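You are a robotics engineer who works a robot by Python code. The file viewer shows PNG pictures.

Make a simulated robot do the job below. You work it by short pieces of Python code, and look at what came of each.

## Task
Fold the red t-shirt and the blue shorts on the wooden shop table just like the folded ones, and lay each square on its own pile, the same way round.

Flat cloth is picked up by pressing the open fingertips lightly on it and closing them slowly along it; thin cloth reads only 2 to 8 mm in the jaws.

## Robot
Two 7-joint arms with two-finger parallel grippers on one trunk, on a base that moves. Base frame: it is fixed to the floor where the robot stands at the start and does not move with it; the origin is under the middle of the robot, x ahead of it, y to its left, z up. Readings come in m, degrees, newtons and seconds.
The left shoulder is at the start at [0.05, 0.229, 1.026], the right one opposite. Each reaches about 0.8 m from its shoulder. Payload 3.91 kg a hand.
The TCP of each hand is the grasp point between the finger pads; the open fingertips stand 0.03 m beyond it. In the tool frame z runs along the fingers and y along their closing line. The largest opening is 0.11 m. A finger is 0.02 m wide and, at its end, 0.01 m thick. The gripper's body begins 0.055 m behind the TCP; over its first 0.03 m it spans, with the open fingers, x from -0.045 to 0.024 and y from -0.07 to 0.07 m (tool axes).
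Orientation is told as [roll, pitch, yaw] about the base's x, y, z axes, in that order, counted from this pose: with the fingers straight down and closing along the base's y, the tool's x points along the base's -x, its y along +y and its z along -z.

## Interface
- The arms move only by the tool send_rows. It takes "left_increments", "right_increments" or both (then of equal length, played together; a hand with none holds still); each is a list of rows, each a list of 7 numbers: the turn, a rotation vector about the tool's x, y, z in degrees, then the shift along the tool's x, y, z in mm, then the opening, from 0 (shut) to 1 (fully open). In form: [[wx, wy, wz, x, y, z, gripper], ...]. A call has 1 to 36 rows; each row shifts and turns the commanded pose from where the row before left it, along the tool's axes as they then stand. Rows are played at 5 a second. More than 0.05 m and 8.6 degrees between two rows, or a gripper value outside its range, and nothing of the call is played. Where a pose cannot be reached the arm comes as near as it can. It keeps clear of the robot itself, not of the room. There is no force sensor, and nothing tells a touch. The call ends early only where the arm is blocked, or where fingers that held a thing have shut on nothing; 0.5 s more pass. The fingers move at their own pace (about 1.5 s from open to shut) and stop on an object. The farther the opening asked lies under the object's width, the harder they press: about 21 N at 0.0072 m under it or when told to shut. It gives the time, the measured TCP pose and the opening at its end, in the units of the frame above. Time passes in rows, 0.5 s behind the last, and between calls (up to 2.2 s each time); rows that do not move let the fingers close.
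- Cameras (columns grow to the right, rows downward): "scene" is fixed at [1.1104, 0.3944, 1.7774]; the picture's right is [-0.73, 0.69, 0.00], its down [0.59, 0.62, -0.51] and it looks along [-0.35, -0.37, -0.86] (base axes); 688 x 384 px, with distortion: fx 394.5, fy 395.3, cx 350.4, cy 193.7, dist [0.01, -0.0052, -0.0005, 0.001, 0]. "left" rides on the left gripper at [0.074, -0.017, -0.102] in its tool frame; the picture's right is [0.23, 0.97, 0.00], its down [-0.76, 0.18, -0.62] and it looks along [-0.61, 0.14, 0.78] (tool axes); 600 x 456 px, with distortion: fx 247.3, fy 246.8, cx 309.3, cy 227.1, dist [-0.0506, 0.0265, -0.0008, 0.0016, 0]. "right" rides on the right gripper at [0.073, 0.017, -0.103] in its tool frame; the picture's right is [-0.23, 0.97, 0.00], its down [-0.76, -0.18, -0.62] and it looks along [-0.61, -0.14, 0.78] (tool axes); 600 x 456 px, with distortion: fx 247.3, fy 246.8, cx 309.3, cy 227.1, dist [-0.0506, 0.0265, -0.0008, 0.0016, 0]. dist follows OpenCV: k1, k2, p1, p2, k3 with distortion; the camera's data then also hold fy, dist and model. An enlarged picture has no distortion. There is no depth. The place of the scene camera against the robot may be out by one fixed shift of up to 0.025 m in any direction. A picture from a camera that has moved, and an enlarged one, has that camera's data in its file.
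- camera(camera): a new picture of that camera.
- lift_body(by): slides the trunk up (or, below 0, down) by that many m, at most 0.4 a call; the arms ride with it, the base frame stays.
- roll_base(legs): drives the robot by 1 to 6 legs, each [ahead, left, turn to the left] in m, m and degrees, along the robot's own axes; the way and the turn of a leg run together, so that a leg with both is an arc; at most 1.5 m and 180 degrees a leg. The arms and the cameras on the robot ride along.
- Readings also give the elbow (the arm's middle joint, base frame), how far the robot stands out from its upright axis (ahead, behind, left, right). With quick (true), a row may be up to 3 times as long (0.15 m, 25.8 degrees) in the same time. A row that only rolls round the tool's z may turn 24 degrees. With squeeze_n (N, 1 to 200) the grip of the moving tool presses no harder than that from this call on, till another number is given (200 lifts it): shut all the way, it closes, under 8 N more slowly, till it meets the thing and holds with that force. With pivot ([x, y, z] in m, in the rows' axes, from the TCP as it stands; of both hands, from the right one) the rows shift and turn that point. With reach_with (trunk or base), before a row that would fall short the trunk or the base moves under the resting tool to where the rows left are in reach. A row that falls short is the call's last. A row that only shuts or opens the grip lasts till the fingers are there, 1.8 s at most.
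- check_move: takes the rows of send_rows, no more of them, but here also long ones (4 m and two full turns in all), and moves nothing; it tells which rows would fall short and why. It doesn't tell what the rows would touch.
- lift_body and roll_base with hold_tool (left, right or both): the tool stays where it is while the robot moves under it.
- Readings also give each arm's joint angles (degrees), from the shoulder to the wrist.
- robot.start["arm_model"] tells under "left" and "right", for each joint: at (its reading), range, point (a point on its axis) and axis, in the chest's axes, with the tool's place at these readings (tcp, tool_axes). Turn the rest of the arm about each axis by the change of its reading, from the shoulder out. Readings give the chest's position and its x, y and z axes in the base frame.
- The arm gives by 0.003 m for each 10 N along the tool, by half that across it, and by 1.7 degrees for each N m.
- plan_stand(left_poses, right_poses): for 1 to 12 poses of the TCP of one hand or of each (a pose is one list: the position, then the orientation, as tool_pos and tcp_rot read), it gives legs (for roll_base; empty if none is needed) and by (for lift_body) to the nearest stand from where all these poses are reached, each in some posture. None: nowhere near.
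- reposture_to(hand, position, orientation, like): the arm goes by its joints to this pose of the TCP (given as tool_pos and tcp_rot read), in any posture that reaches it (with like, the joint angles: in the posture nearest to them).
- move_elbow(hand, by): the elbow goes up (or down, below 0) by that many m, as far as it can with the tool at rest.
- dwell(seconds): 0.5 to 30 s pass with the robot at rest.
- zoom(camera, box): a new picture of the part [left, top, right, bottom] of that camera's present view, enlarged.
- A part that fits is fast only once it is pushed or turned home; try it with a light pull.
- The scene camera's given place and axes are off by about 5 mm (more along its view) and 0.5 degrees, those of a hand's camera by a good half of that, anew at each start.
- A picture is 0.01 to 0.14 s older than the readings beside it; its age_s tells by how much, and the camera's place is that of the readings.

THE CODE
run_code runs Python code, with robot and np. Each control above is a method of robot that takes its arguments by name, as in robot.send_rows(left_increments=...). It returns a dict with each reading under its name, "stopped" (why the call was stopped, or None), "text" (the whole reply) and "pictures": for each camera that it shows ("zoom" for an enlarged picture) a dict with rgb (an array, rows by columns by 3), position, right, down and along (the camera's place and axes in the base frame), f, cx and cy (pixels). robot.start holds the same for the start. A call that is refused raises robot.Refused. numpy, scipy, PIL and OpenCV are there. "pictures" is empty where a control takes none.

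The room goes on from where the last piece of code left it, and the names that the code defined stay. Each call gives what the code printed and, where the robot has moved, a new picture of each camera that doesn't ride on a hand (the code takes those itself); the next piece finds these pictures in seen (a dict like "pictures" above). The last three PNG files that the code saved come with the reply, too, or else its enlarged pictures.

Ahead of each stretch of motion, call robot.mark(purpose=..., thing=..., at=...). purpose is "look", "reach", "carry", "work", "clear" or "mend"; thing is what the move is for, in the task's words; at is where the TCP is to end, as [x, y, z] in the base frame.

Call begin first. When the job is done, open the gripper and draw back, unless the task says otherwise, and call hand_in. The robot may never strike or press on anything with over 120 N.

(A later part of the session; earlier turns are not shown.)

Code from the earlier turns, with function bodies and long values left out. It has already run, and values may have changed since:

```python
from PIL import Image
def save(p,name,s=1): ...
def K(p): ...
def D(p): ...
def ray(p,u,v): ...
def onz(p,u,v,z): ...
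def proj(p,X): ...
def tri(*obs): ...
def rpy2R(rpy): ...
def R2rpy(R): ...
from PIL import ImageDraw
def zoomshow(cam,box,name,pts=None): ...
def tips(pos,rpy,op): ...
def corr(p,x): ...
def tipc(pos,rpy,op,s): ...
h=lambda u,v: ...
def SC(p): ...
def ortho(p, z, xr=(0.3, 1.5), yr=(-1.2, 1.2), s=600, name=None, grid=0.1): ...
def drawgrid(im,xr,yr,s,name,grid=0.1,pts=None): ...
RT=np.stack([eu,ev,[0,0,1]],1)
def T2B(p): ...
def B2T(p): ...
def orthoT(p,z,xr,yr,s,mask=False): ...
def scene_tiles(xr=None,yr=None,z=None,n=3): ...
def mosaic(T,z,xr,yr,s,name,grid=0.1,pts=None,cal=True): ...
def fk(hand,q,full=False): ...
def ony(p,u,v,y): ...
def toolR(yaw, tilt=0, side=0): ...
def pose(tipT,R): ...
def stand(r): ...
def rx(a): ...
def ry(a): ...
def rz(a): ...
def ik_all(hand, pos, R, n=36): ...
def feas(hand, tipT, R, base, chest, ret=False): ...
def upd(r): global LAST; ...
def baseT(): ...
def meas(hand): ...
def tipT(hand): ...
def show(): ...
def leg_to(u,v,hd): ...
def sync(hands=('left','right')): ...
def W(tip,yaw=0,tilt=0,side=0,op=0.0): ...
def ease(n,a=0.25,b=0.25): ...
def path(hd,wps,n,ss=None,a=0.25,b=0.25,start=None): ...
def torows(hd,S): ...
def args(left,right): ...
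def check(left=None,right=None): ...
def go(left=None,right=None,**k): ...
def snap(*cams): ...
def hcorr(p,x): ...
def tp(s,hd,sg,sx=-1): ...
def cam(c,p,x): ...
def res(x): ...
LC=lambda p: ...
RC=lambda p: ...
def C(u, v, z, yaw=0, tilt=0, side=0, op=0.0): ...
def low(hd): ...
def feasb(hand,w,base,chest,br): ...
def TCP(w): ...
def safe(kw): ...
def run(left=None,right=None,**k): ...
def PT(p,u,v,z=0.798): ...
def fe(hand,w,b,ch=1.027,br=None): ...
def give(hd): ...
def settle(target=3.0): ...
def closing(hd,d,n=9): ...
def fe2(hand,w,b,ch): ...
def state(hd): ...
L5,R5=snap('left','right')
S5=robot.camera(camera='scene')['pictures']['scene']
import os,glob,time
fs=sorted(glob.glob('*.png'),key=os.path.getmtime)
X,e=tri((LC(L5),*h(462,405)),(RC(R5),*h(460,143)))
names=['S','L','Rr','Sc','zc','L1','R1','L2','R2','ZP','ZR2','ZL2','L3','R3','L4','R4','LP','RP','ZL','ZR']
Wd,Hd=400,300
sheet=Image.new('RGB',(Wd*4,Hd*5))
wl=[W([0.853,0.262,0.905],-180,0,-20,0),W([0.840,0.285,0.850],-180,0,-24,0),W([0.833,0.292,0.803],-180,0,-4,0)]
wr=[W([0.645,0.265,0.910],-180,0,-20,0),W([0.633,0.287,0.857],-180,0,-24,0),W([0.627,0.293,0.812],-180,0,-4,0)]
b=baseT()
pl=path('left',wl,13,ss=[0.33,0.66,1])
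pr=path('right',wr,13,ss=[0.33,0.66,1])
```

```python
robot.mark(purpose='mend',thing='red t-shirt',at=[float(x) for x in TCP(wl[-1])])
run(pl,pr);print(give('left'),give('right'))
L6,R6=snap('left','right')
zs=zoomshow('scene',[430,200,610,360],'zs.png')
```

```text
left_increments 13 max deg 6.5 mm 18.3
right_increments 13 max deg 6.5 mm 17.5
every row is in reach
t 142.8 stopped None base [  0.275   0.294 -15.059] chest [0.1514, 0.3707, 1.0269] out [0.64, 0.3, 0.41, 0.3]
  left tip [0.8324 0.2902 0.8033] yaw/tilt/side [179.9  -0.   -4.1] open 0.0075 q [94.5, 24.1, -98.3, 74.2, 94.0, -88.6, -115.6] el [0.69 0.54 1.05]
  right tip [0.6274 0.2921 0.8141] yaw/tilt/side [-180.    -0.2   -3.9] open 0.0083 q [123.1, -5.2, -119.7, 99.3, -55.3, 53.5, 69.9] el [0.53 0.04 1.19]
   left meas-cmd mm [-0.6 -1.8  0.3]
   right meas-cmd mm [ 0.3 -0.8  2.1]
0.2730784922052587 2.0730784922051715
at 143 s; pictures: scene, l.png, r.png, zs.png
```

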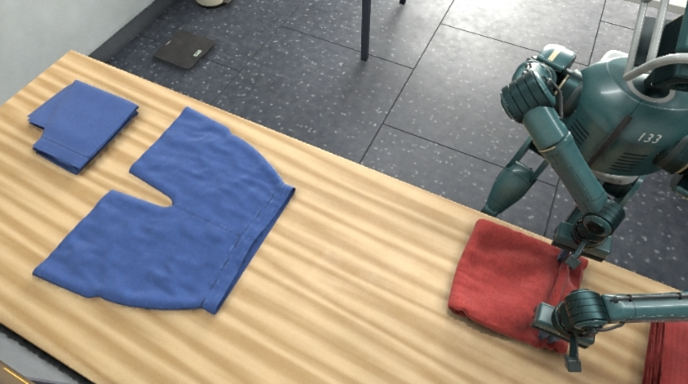

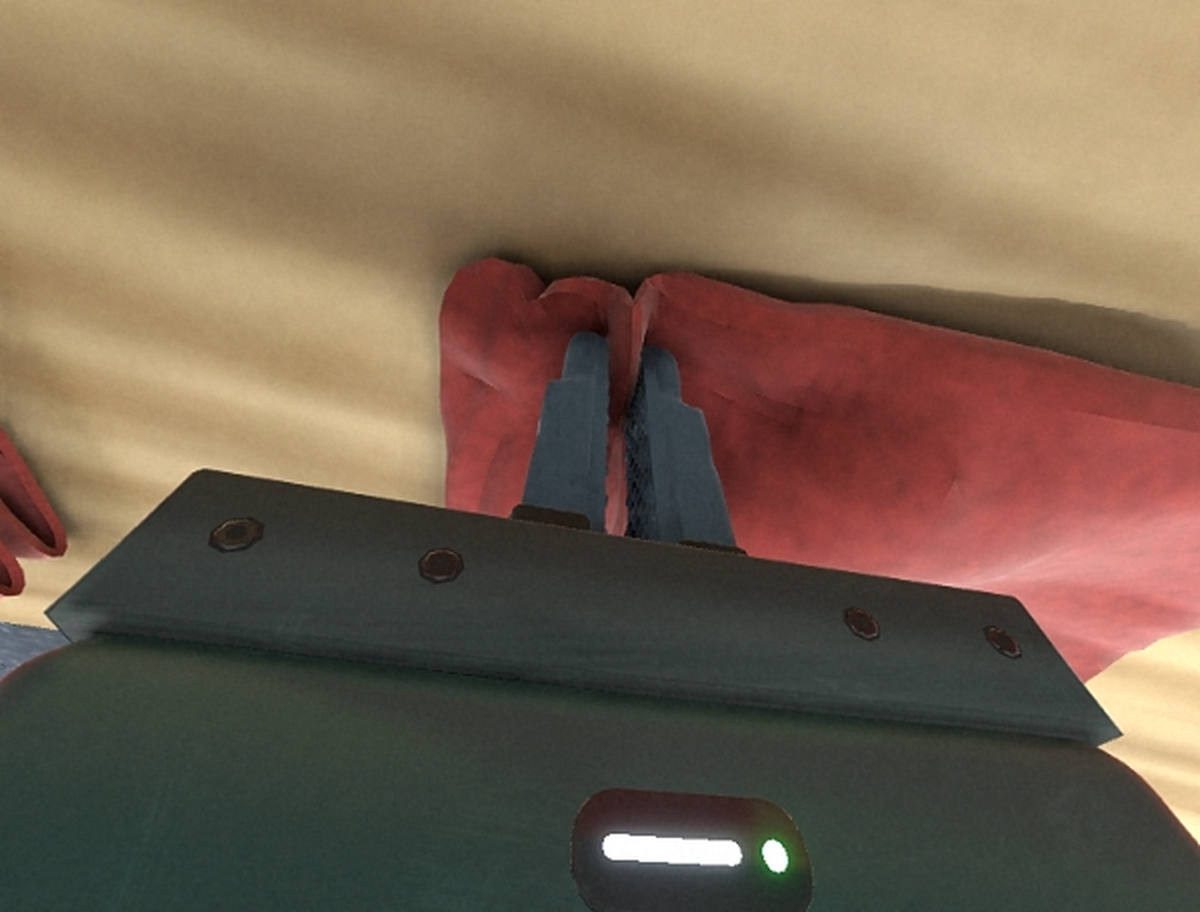

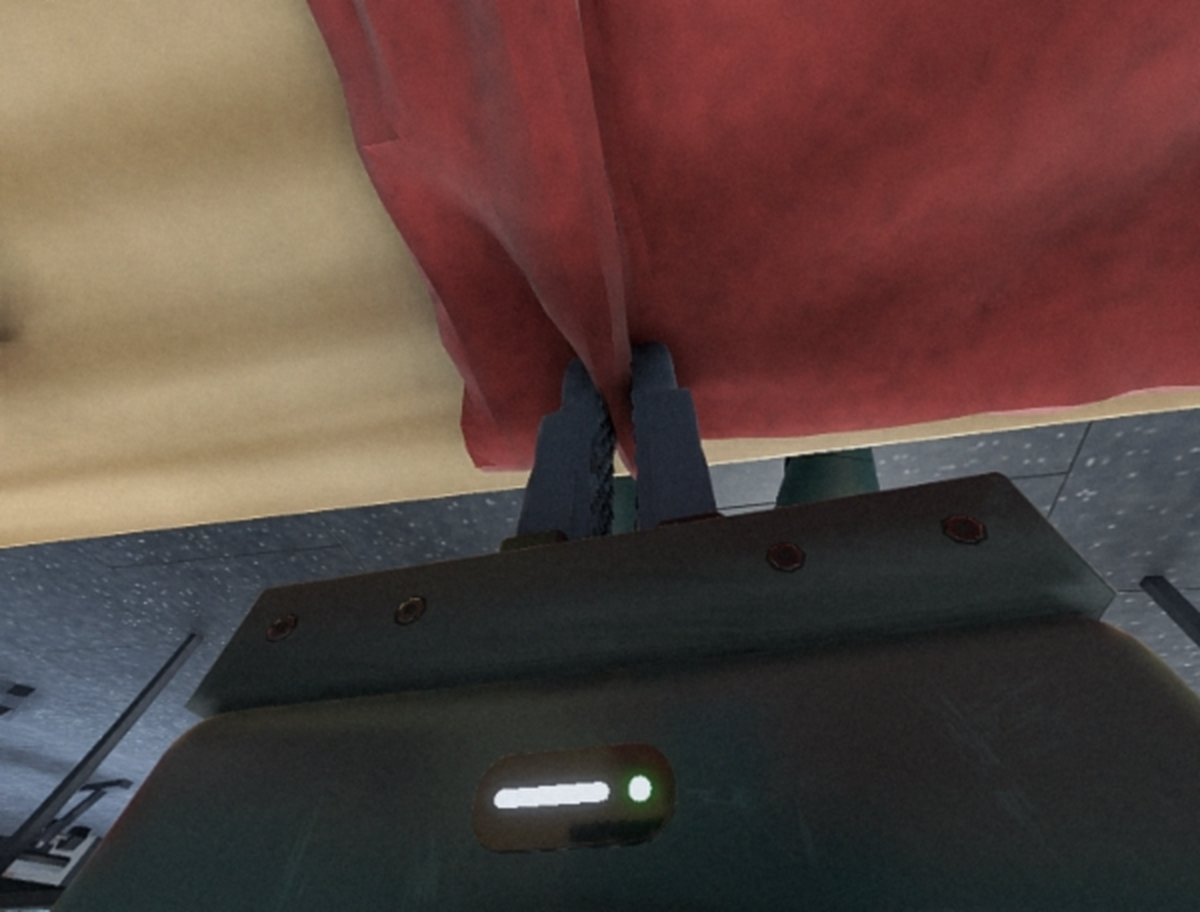

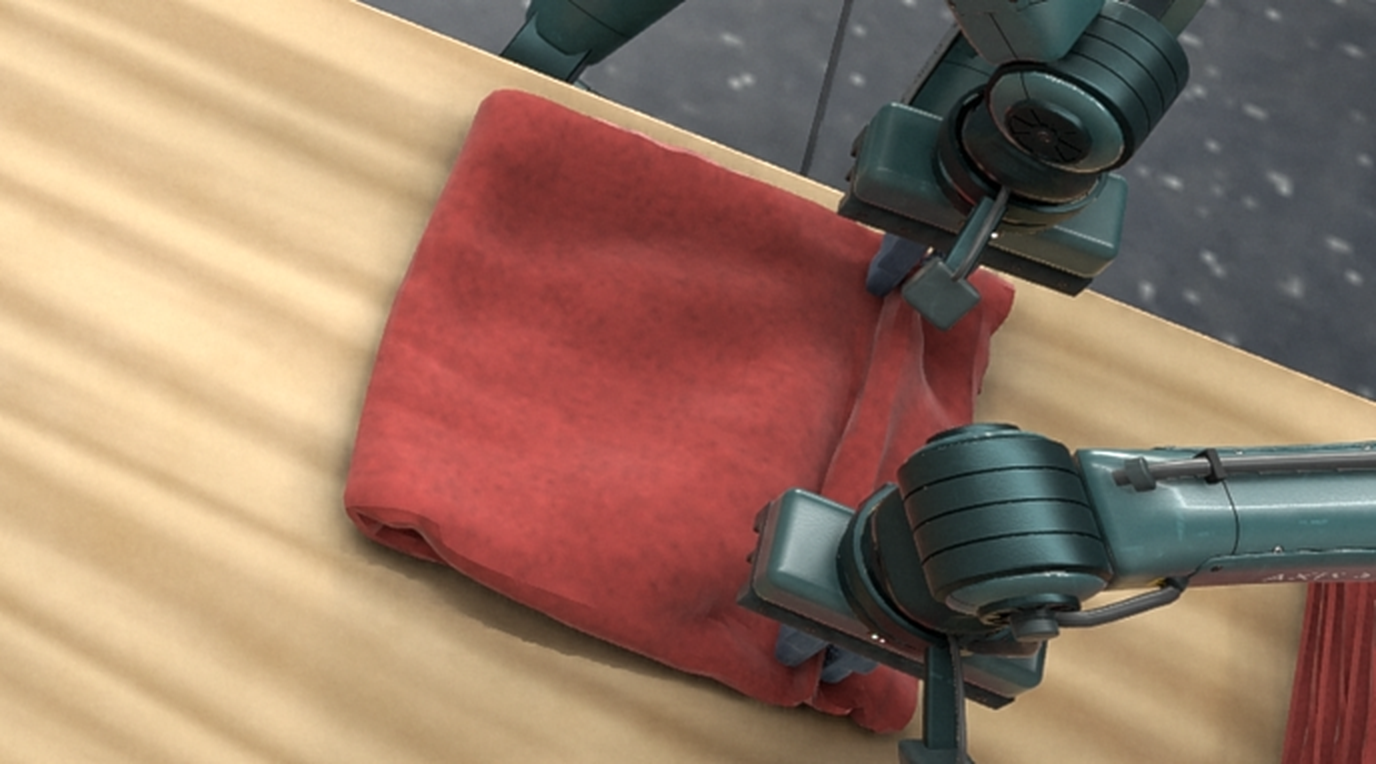

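```python
wl=[W([0.833,0.320,0.802],-180,0,0,0.066),W([0.833,0.318,0.83],-180,0,0,0.075),W([0.815,0.27,0.90],-184,0,0,0.08)]
wr=[W([0.627,0.321,0.813],-180,0,0,0.066),W([0.627,0.319,0.84],-180,0,0,0.075),W([0.60,0.285,0.90],-184,0,0,0.08)]
b=baseT()
for a,c in zip(wl,wr): print(fe2('left',a,b,1.027),fe2('right',c,b,1.027))
pl=path('left',wl,13,ss=[0.5,0.68,1],a=0.1);pr=path('right',wr,13,ss=[0.5,0.68,1],a=0.1)
robot.mark(purpose='clear',thing='red t-shirt',at=[float(x) for x in TCP(wl[-1])])
run(pl,pr)
L7,R7=snap('left','right')
zs=zoomshow('scene',[430,200,610,360],'zs.png')
```

```text
(36, [102, 31, -110, 82, 102, -78, -117]) (17, [89, -5, -88, 93, -90, 92, 83])
(34, [105, 31, -109, 82, 104, -81, -118]) (18, [100, -5, -93, 93, -80, 86, 82])
(31, [116, 23, -113, 78, 116, -83, -120]) (25, [111, 3, -91, 102, -70, 85, 87])
left_increments 13 max deg 1.3 mm 24.7
right_increments 13 max deg 1.3 mm 20.9
every row is in reach
t 145.8 stopped None base [  0.275   0.294 -15.059] chest [0.1515, 0.3709, 1.0272] out [0.63, 0.3, 0.4, 0.3]
  left tip [0.8148 0.2684 0.9004] yaw/tilt/side [176.2   0.2   0. ] open 0.0788 q [101.3, 23.7, -90.7, 75.5, 99.2, -96.4, -116.8] el [0.68 0.53 1.08]
  right tip [0.5998 0.284  0.901 ] yaw/tilt/side [1.761e+02 1.000e-01 3.000e-01] open 0.079 q [133.8, -1.8, -112.3, 101.3, -46.8, 65.2, 73.1] el [0.49 0.03 1.24]
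   left meas-cmd mm [-0.1 -1.6  0.4]
   right meas-cmd mm [-0.1 -0.8  1. ]
at 146 s; pictures: scene, l.png, r.png, zs.png
```

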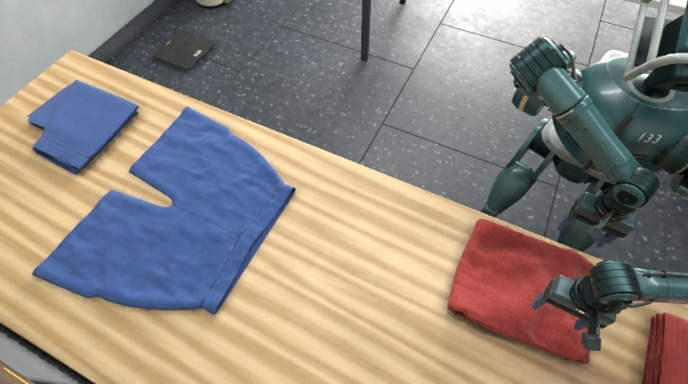

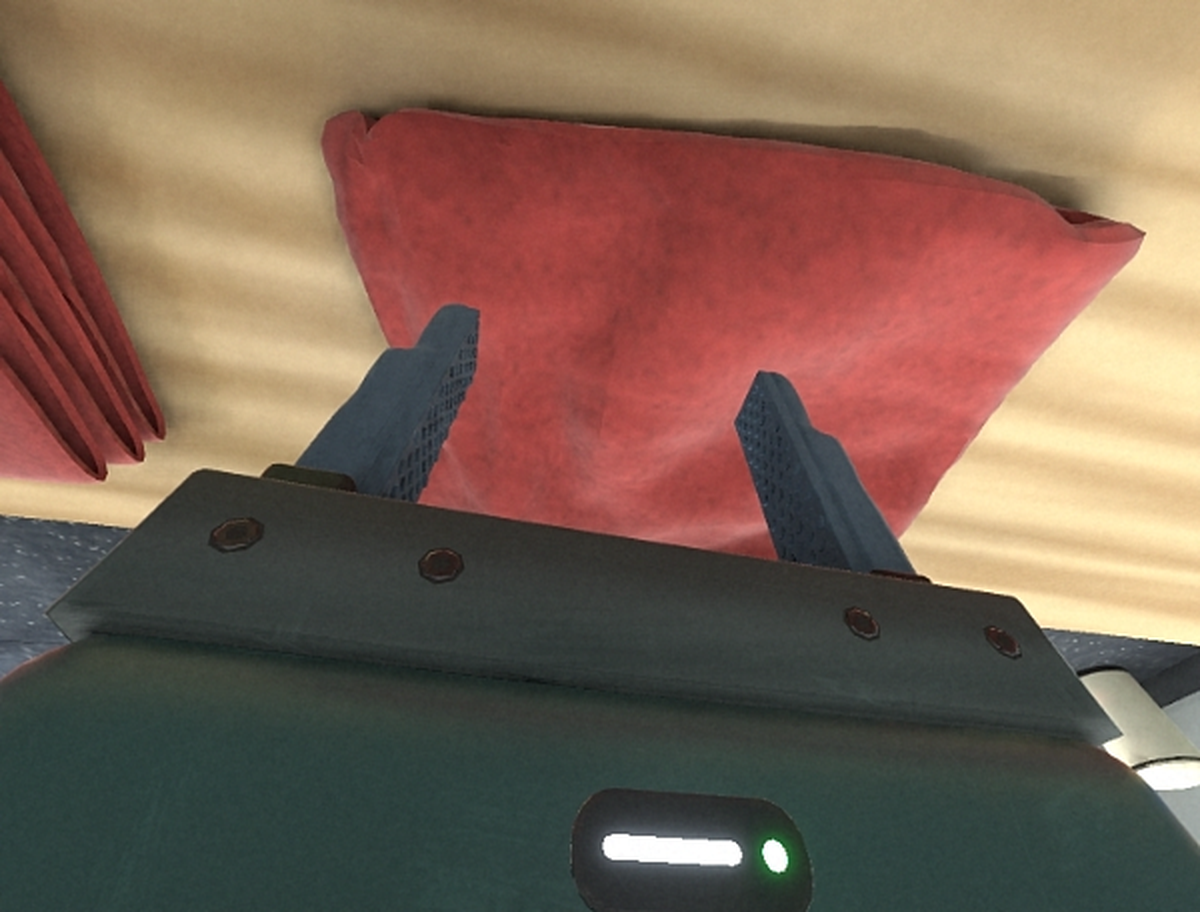

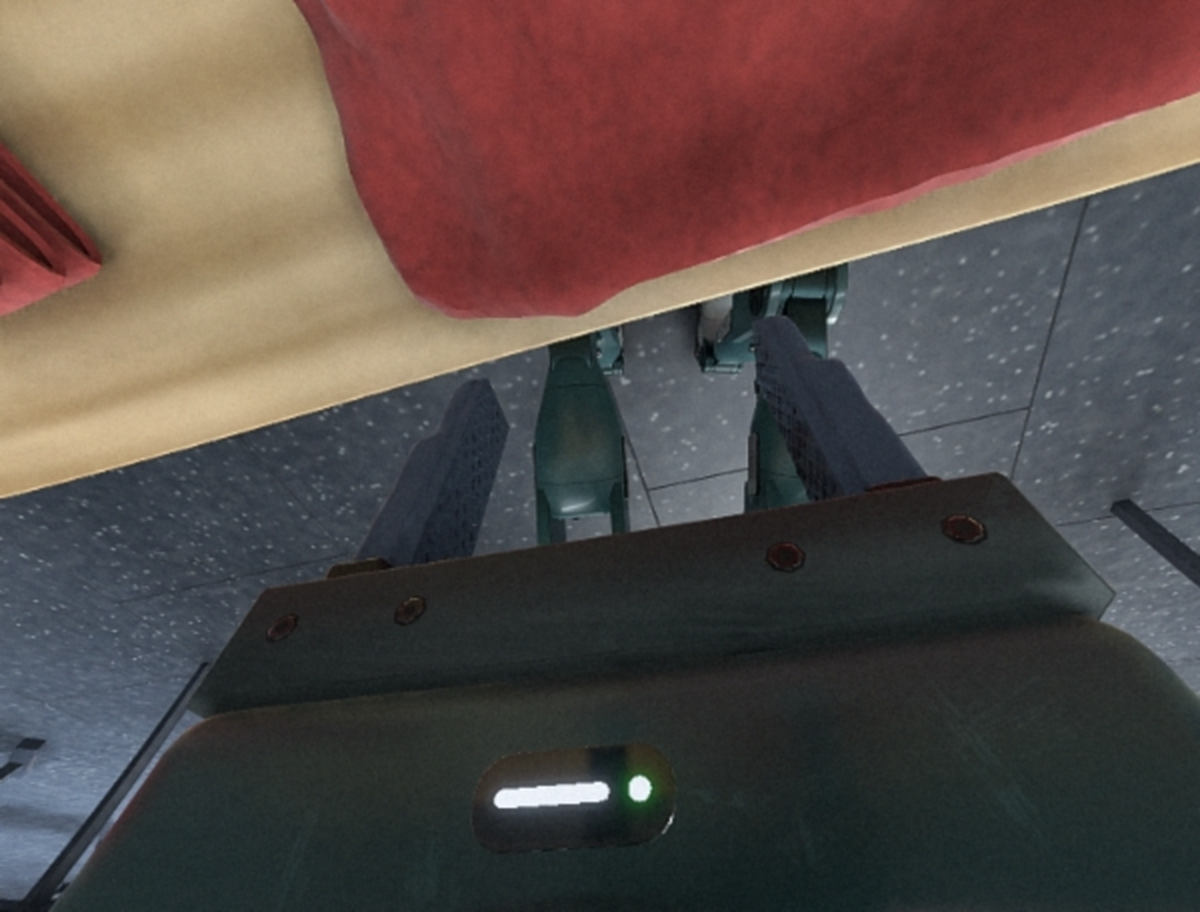

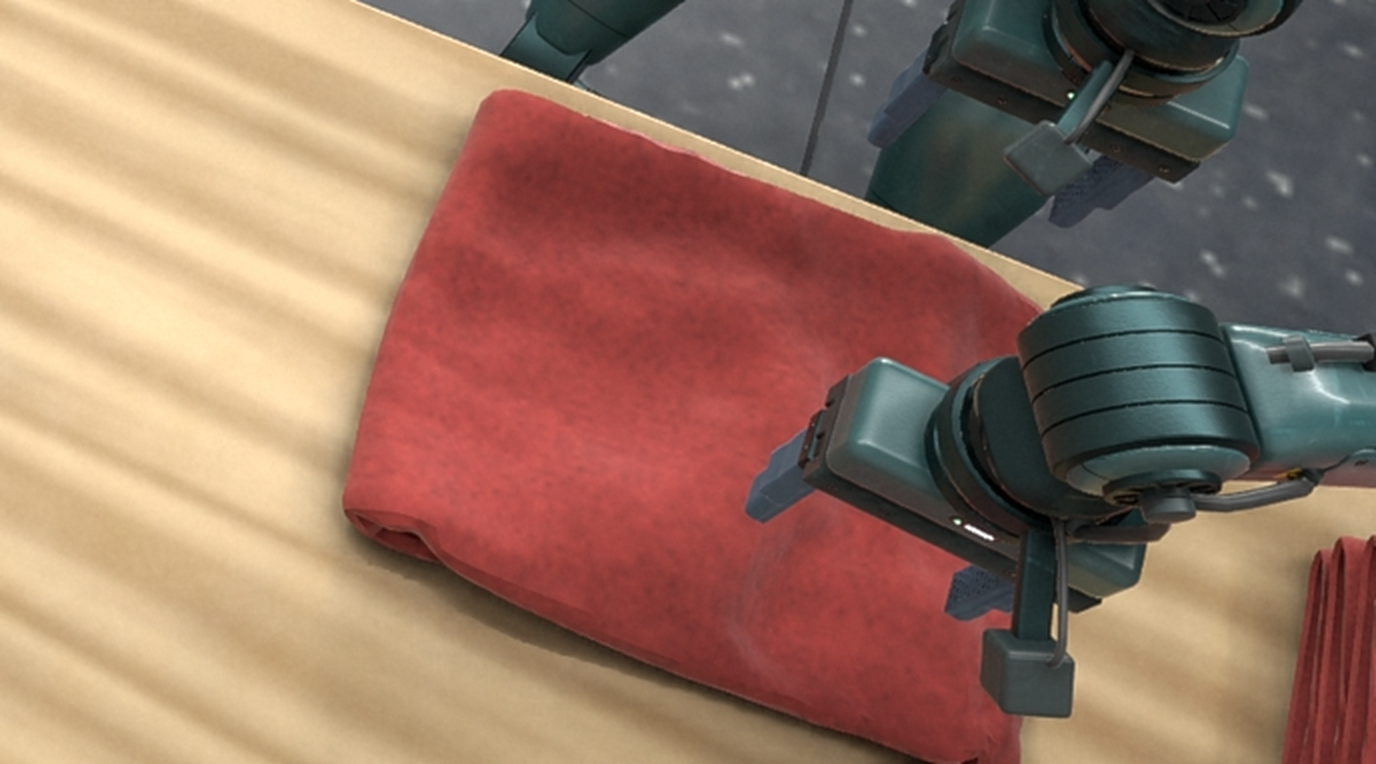

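```python
mosaic([LC(L7)],0.806,(0.55,0.95),(0.0,0.48),2200,'o1.png',0.02,cal=False)
mosaic([RC(R7)],0.806,(0.55,0.95),(0.0,0.48),2200,'o2.png',0.02,cal=False)
mosaic([zs],0.808,(0.55,0.95),(0.0,0.48),2200,'o3.png',0.02)
```

```text
at 146 s; pictures: o1.png, o2.png, o3.png
```

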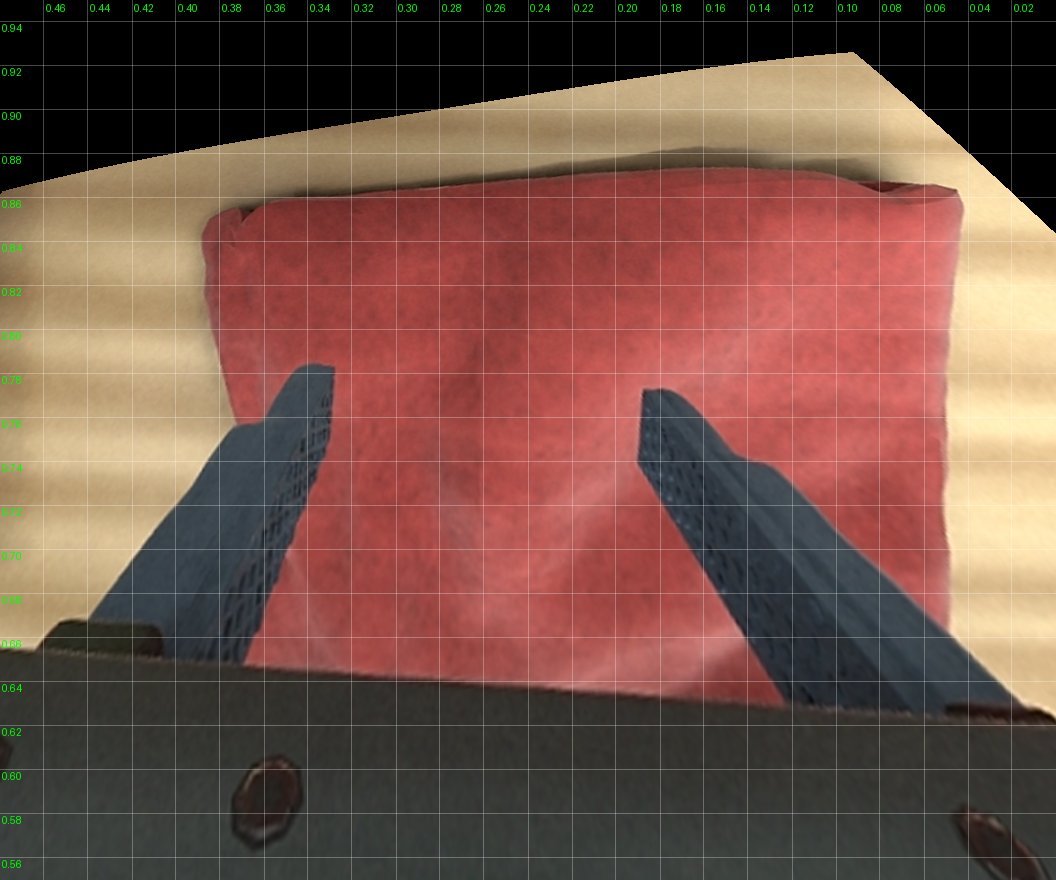

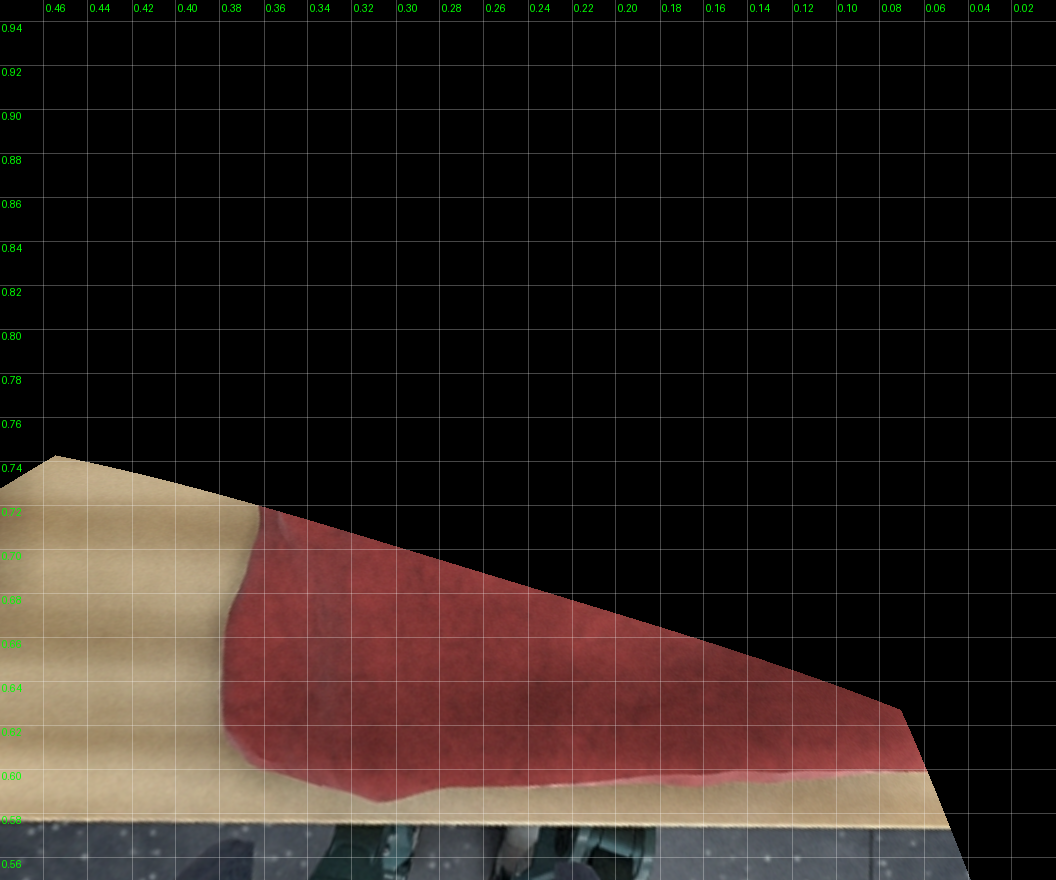

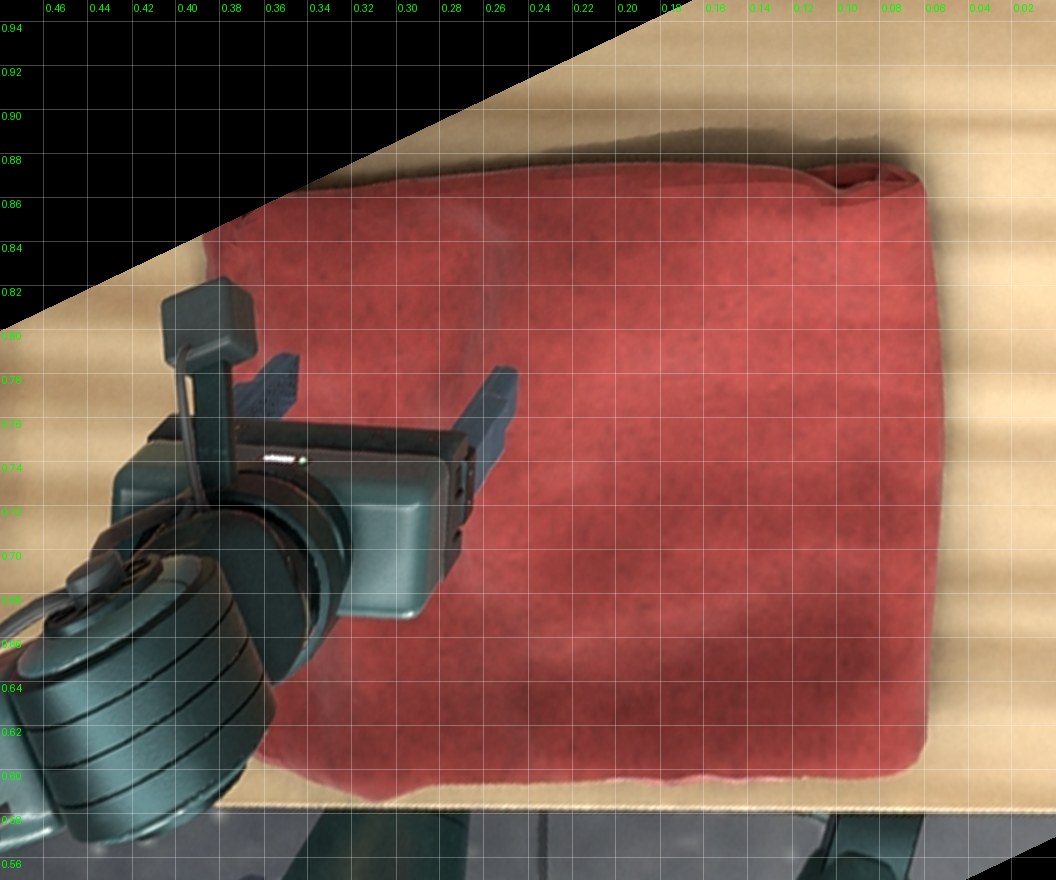

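```python
z1=zoomshow('left',[145,35,245,115],'z1.png')
z2=zoomshow('left',[480,60,590,150],'z2.png')
z3=zoomshow('right',[140,40,340,190],'z3.png')
# tail corner when it hung free
print('tail corner',[ (B2T(X),e) for X,e in [tri((LC(L5),*h(534,238)),(SC(S5),*h(1102,687)))]])
```

```text
tail corner [(array([0.88063793, 0.26980647, 0.90222517]), [0.0005243966213325521, 0.0005243966213325873])]
at 146 s; pictures: z1.png, z2.png, z3.png
```

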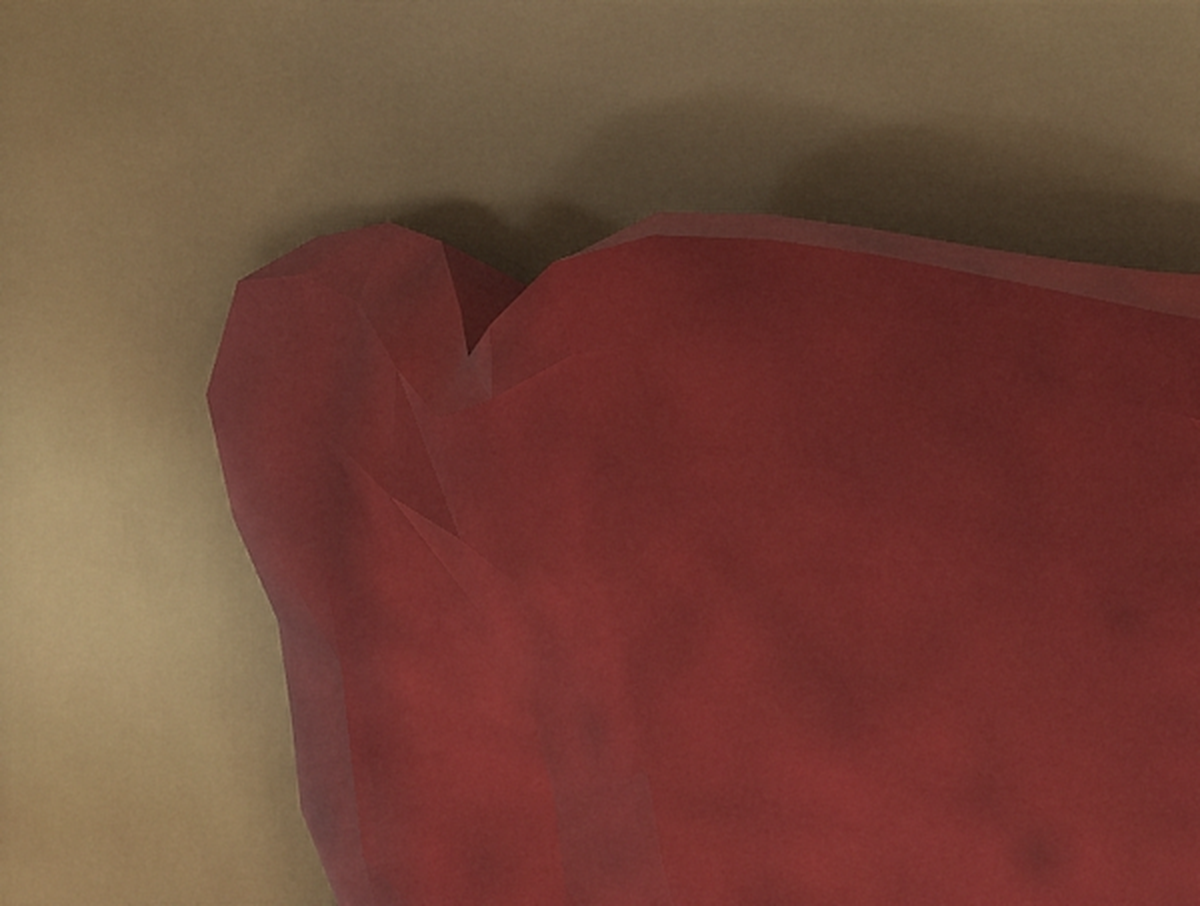

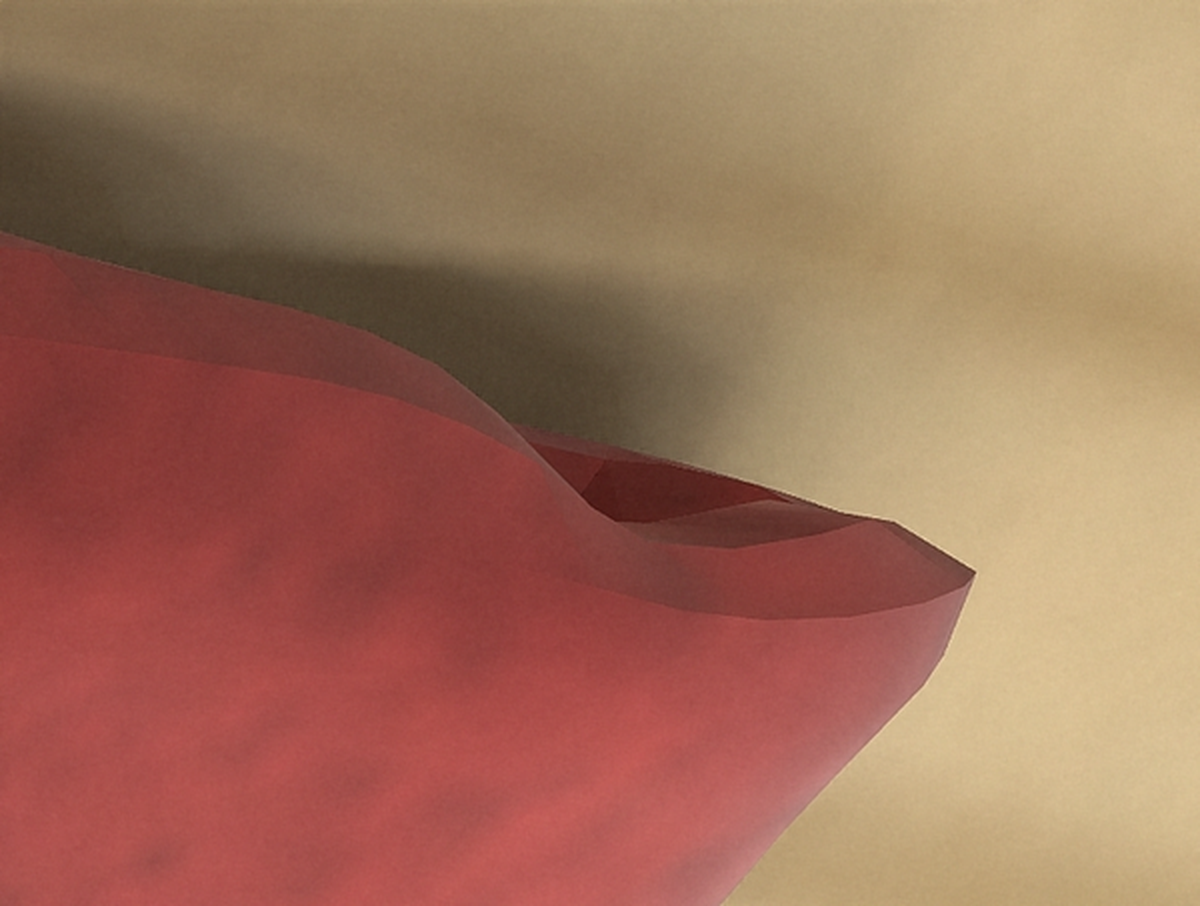

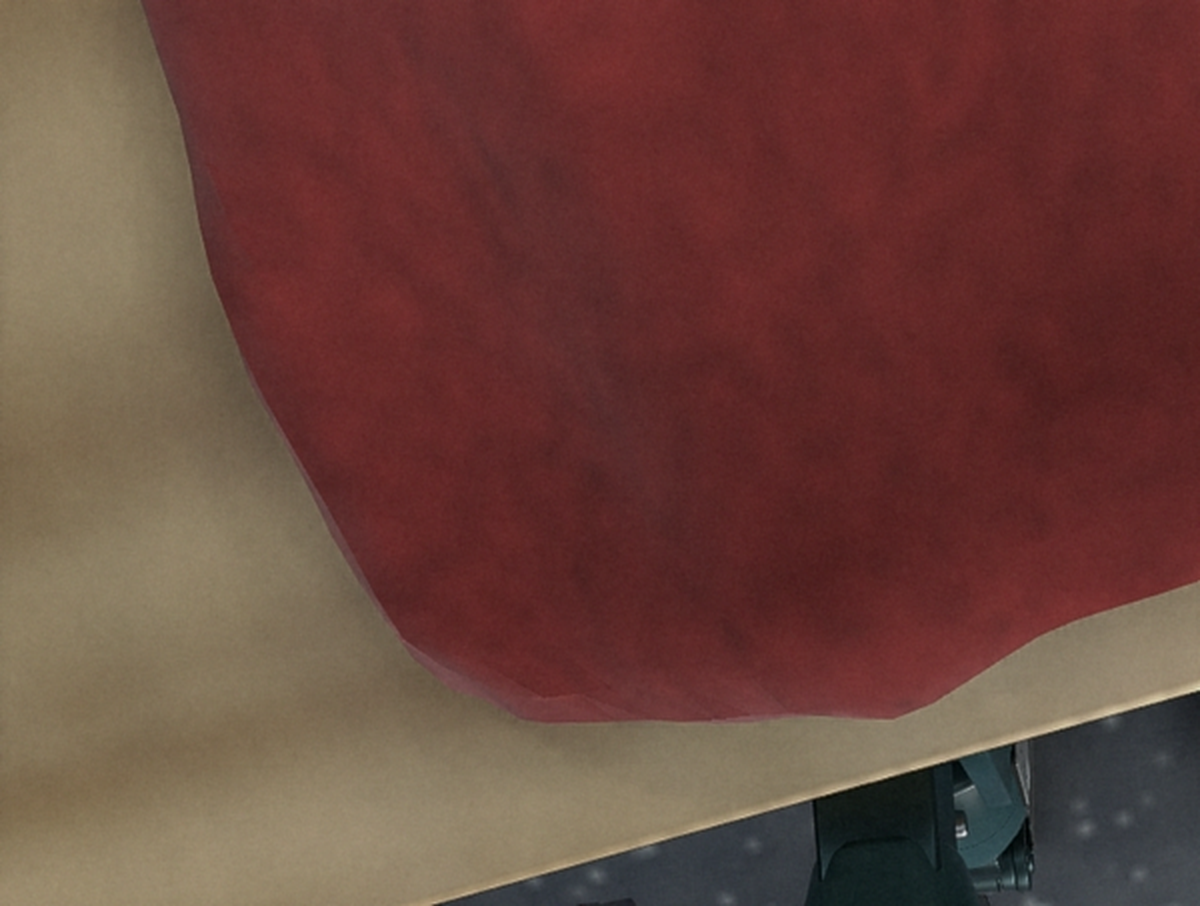

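```python
R=RT.T@toolR(-180,0,-8);print('y axis',R[:,1],'z',R[:,2])
def pair(c,yaw,tilt,side,sep=0.211,op=0):
    # left/right waypoints about a centre; the hands' line runs along the tool's x
    d=rz(np.radians(yaw+180))@np.array([1,0,0])*sep/2
    return W(np.array(c)+d,yaw,tilt,side,op),W(np.array(c)-d,yaw,tilt,side,op)
for b in [(0.33,0.12,-10),(0.33,0.15,-10),(0.33,0.16,-5),(0.31,0.16,-10),(0.35,0.18,-10),(0.33,0.18,0)]:
    print(b)
    l,r=pair((0.7325,0.078,0.803),-180,0,-8);print('  pinch',fe2('left',l,b,1.027),fe2('right',r,b,1.027))
    l,r=pair((0.7325,0.055,0.803),-180,0,-4);print('  closed',fe2('left',l,b,1.027),fe2('right',r,b,1.027))
    for c,y,s in [((0.735,0.07,1.02),-180,0),((0.745,0.09,1.12),-172,5),((0.78,0.11,1.19),-145,12),((0.82,0.12,1.21),-120,20),((0.86,0.12,1.22),-90+b[2],25)]:
        l,r=pair(c,y,0,s);print('  ',c,y,fe('left',l,b,1.152),fe('right',r,b,1.152))
b=(0.43,0.60,0)
for c,s in [((1.05,0.648,1.19),35),((1.04,0.648,1.19),30),((1.03,0.648,1.19),25),((1.03,0.648,1.22),30),((0.95,0.648,1.13),30),((0.85,0.648,1.02),35),((0.75,0.648,0.92),40),((0.70,0.648,0.865),40),((0.70,0.648,0.865),50),((0.70,0.648,0.865),60),((0.70,0.648,0.865),25),((0.66,0.648,0.88),45)]:
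    l,r=pair(c,-90,0,s);print(c,s,fe2('left',l,b,1.152),fe2('right',r,b,1.152))
```

```text
y axis [ 1.11011370e-16 -9.90268069e-01 -1.39173101e-01] z [-1.85305004e-17  1.39173101e-01 -9.90268069e-01]
(0.33, 0.12, -10)
  pinch (31, [106, 8, -115, 75, 109, -80, -110]) (21, [79, 20, -81, 122, -96, 92, 91])
  closed (31, [99, 9, -106, 73, 102, -83, -108]) (20, [89, 22, -90, 123, -91, 86, 91])
   (0.735, 0.07, 1.02) -180 32 27
   (0.745, 0.09, 1.12) -172 28 28
   (0.78, 0.11, 1.19) -145 28 21
   (0.82, 0.12, 1.21) -120 30 25
   (0.86, 0.12, 1.22) -100 29 29
(0.33, 0.15, -10)
  pinch (26, [103, 4, -112, 68, 108, -83, -110]) (18, [80, 26, -82, 125, -95, 90, 88])
  closed (26, [97, 4, -103, 67, 100, -85, -109]) (18, [81, 28, -82, 126, -94, 94, 88])
   (0.735, 0.07, 1.02) -180 30 24
   (0.745, 0.09, 1.12) -172 29 28
   (0.78, 0.11, 1.19) -145 27 23
   (0.82, 0.12, 1.21) -120 29 24
   (0.86, 0.12, 1.22) -100 28 31
(0.33, 0.16, -5)
  pinch (18, [94, -4, -99, 58, 95, -92, -113]) (13, [71, 32, -73, 130, -98, 97, 90])
  closed (17, [89, -6, -90, 56, 88, -94, -113]) (13, [71, 34, -73, 131, -97, 101, 89])
   (0.735, 0.07, 1.02) -180 22 19
   (0.745, 0.09, 1.12) -172 25 28
   (0.78, 0.11, 1.19) -145 29 19
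   (0.82, 0.12, 1.21) -120 33 23
   (0.86, 0.12, 1.22) -95 30 30
(0.31, 0.16, -10)
  pinch (24, [96, 2, -103, 60, 99, -90, -113]) (21, [81, 27, -82, 122, -94, 90, 84])
  closed (23, [91, 1, -93, 58, 91, -92, -113]) (21, [81, 29, -82, 123, -94, 93, 83])
   (0.735, 0.07, 1.02) -180 26 27
   (0.745, 0.09, 1.12) -172 26 28
   (0.78, 0.11, 1.19) -145 26 23
   (0.82, 0.12, 1.21) -120 29 25
   (0.86, 0.12, 1.22) -100 30 32
(0.35, 0.18, -10)
  pinch (24, [96, 1, -101, 67, 98, -90, -105]) (12, [71, 31, -73, 132, -98, 98, 87])
  closed (22, [91, 0, -92, 65, 90, -92, -105]) (11, [71, 33, -73, 132, -97, 101, 86])
   (0.735, 0.07, 1.02) -180 26 17
   (0.745, 0.09, 1.12) -172 28 28
   (0.78, 0.11, 1.19) -145 27 20
   (0.82, 0.12, 1.21) -120 29 24
   (0.86, 0.12, 1.22) -100 28 28
(0.33, 0.18, 0)
  pinch (5, [90, -18, -93, 42, 88, -95, -120]) (7, [60, 39, -60, 136, -100, 105, 89])
  closed (3, [90, -20, -92, 39, 89, -92, -121]) (7, [71, 44, -71, 137, -96, 99, 89])
   (0.735, 0.07, 1.02) -180 9 13
   (0.745, 0.09, 1.12) -172 15 26
   (0.78, 0.11, 1.19) -145 25 18
   (0.82, 0.12, 1.21) -120 34 18
   (0.86, 0.12, 1.22) -90 32 27
(1.05, 0.648, 1.19) 35 (39, [125, 28, -105, 78, 93, -76, -41]) (37, [124, 14, -103, 70, -86, 77, -35])
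(1.04, 0.648, 1.19) 30 (34, [125, 27, -104, 74, 98, -80, -44]) (34, [129, 11, -112, 66, -73, 76, -39])
(1.03, 0.648, 1.19) 25 (32, [131, 24, -115, 71, 110, -79, -48]) (33, [129, 10, -112, 62, -69, 80, -42])
(1.03, 0.648, 1.22) 30 (32, [134, 24, -114, 72, 108, -77, -47]) (33, [132, 11, -111, 64, -71, 79, -41])
(0.95, 0.648, 1.13) 30 (37, [128, 39, -107, 105, 93, -77, -26]) (37, [127, 23, -104, 97, -85, 78, -17])
(0.85, 0.648, 1.02) 35 (6, [80, 47, -68, 137, 60, -102, -9]) (15, [99, 28, -88, 128, -115, 96, 9])
(0.75, 0.648, 0.92) 40 None None
(0.7, 0.648, 0.865) 40 None None
(0.7, 0.648, 0.865) 50 None (0, [-40, -1, -52, 143, 122, 69, -60])
(0.7, 0.648, 0.865) 60 None (4, [-47, 1, -49, 140, 111, 51, -49])
(0.7, 0.648, 0.865) 25 None (0, [62, 21, -94, 143, -141, 114, 23])
(0.66, 0.648, 0.88) 45 None None
at 146 s; pictures: none, as the robot has not moved
```

```python
pts=[(1.045,1.21),(0.95,1.13),(0.85,1.02),(0.77,0.935),(0.705,0.865),(0.66,0.88)]
for ch in(1.10,1.15,1.2):
  for bu in(0.24,0.27,0.30,0.33):
    b=(bu,0.60,0);out=[]
    for (u,z) in pts:
        row={}
        for s in(20,35,50,65):
            l,r=pair((u,0.648,z),-90,0,s);a,c=fe('left',l,b,ch),fe('right',r,b,ch)
            row[s]=None if a is None or c is None else min(a,c)
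        out.append('/'.join('-' if v is None else str(v) for v in row.values()))
    print(ch,bu,out)
```

```text
1.1 0.24 ['-/-/-/-', '-/21/34/38', '35/39/38/23', '37/29/19/13', '26/16/9/8', '16/6/0/-']
1.1 0.27 ['-/-/-/25', '-/29/38/36', '37/38/31/23', '34/22/13/9', '19/9/4/3', '10/0/-/-']
1.1 0.3 ['-/-/16/31', '20/33/41/36', '37/36/25/17', '27/16/7/3', '13/4/-/-', '4/-/-/-']
1.1 0.33 ['-/-/26/36', '27/37/41/36', '37/30/18/11', '21/9/1/-', '7/-/-/-', '-/-/-/-']
1.15 0.24 ['-/-/-/20', '-/26/36/31', '37/41/36/17', '39/29/21/9', '27/18/14/8', '17/9/4/6']
1.15 0.27 ['-/-/-/29', '13/32/40/29', '39/39/30/18', '33/22/15/9', '21/12/8/10', '11/3/0/2']
1.15 0.3 ['-/-/24/34', '26/37/43/29', '38/34/24/17', '27/16/9/7', '15/7/4/6', '5/-/-/-']
1.15 0.33 ['-/-/31/37', '31/39/40/29', '38/27/17/11', '20/10/3/2', '9/2/-/3', '0/-/-/-']
1.2 0.24 ['-/-/-/24', '-/29/37/28', '38/43/29/12', '42/31/16/13', '31/22/7/22', '20/13/8/13']
1.2 0.27 ['-/-/20/31', '22/35/41/26', '38/40/28/11', '34/24/15/16', '24/17/7/18', '14/8/6/10']
1.2 0.3 ['-/-/29/35', '30/38/40/25', '37/33/24/11', '28/18/13/13', '18/12/10/14', '9/3/2/7']
1.2 0.33 ['-/22/34/35', '34/40/40/25', '37/26/18/11', '21/12/7/8', '13/7/6/11', '3/-/-/5']
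at 146 s; pictures: none, as the robot has not moved
```

```python
l,r=pair((0.7325,0.080,0.845),-180,0,-8,op=0.058)
robot.mark(purpose='reach',thing='red t-shirt',at=[float(x) for x in TCP(l)])
upd(robot.roll_base(legs=[leg_to(0.31,0.14,-10)]));sync();show()
pl=path('left',[l],6);pr=path('right',[r],6)
run(pl,pr)
L8,R8=snap('left','right')
zs=zoomshow('scene',[430,200,610,360],'zs.png')
```

```text
t 147.8 stopped None base [ 0.302  0.142 -9.959] chest [0.2377, 0.2401, 1.0271] out [0.63, 0.3, 0.4, 0.3]
  left tip [0.8514 0.1635 0.9001] yaw/tilt/side [-1.789e+02  1.000e-01  0.000e+00] open 0.0788 q [101.3, 23.8, -90.7, 75.5, 99.2, -96.3, -116.9] el [0.69 0.42 1.08]
  right tip [0.6359 0.1602 0.9008] yaw/tilt/side [-1.789e+02  1.000e-01  3.000e-01] open 0.079 q [133.7, -1.8, -112.3, 101.3, -46.8, 65.2, 73.1] el [ 0.55 -0.1   1.24]
left_increments 6 max deg 1.6 mm 21.3
right_increments 6 max deg 1.7 mm 20.8
every row is in reach
t 149.6 stopped None base [ 0.303  0.142 -9.959] chest [0.2378, 0.2399, 1.0271] out [0.64, 0.3, 0.3, 0.36]
  left tip [0.8377 0.0801 0.8448] yaw/tilt/side [-179.9    0.2   -7.9] open 0.0575 q [96.5, 5.3, -94.2, 62.0, 94.4, -97.2, -113.8] el [0.7  0.32 1.06]
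  right tip [0.6266 0.08   0.8449] yaw/tilt/side [-179.9    0.3   -8.2] open 0.0569 q [130.1, 15.2, -122.2, 119.2, -57.4, 49.9, 72.2] el [ 0.54 -0.2   1.22]
   left meas-cmd mm [-0.2  0.2 -0.2]
   right meas-cmd mm [-0.2 -0.1 -0.1]
at 150 s; pictures: scene, l.png, r.png, zs.png
```

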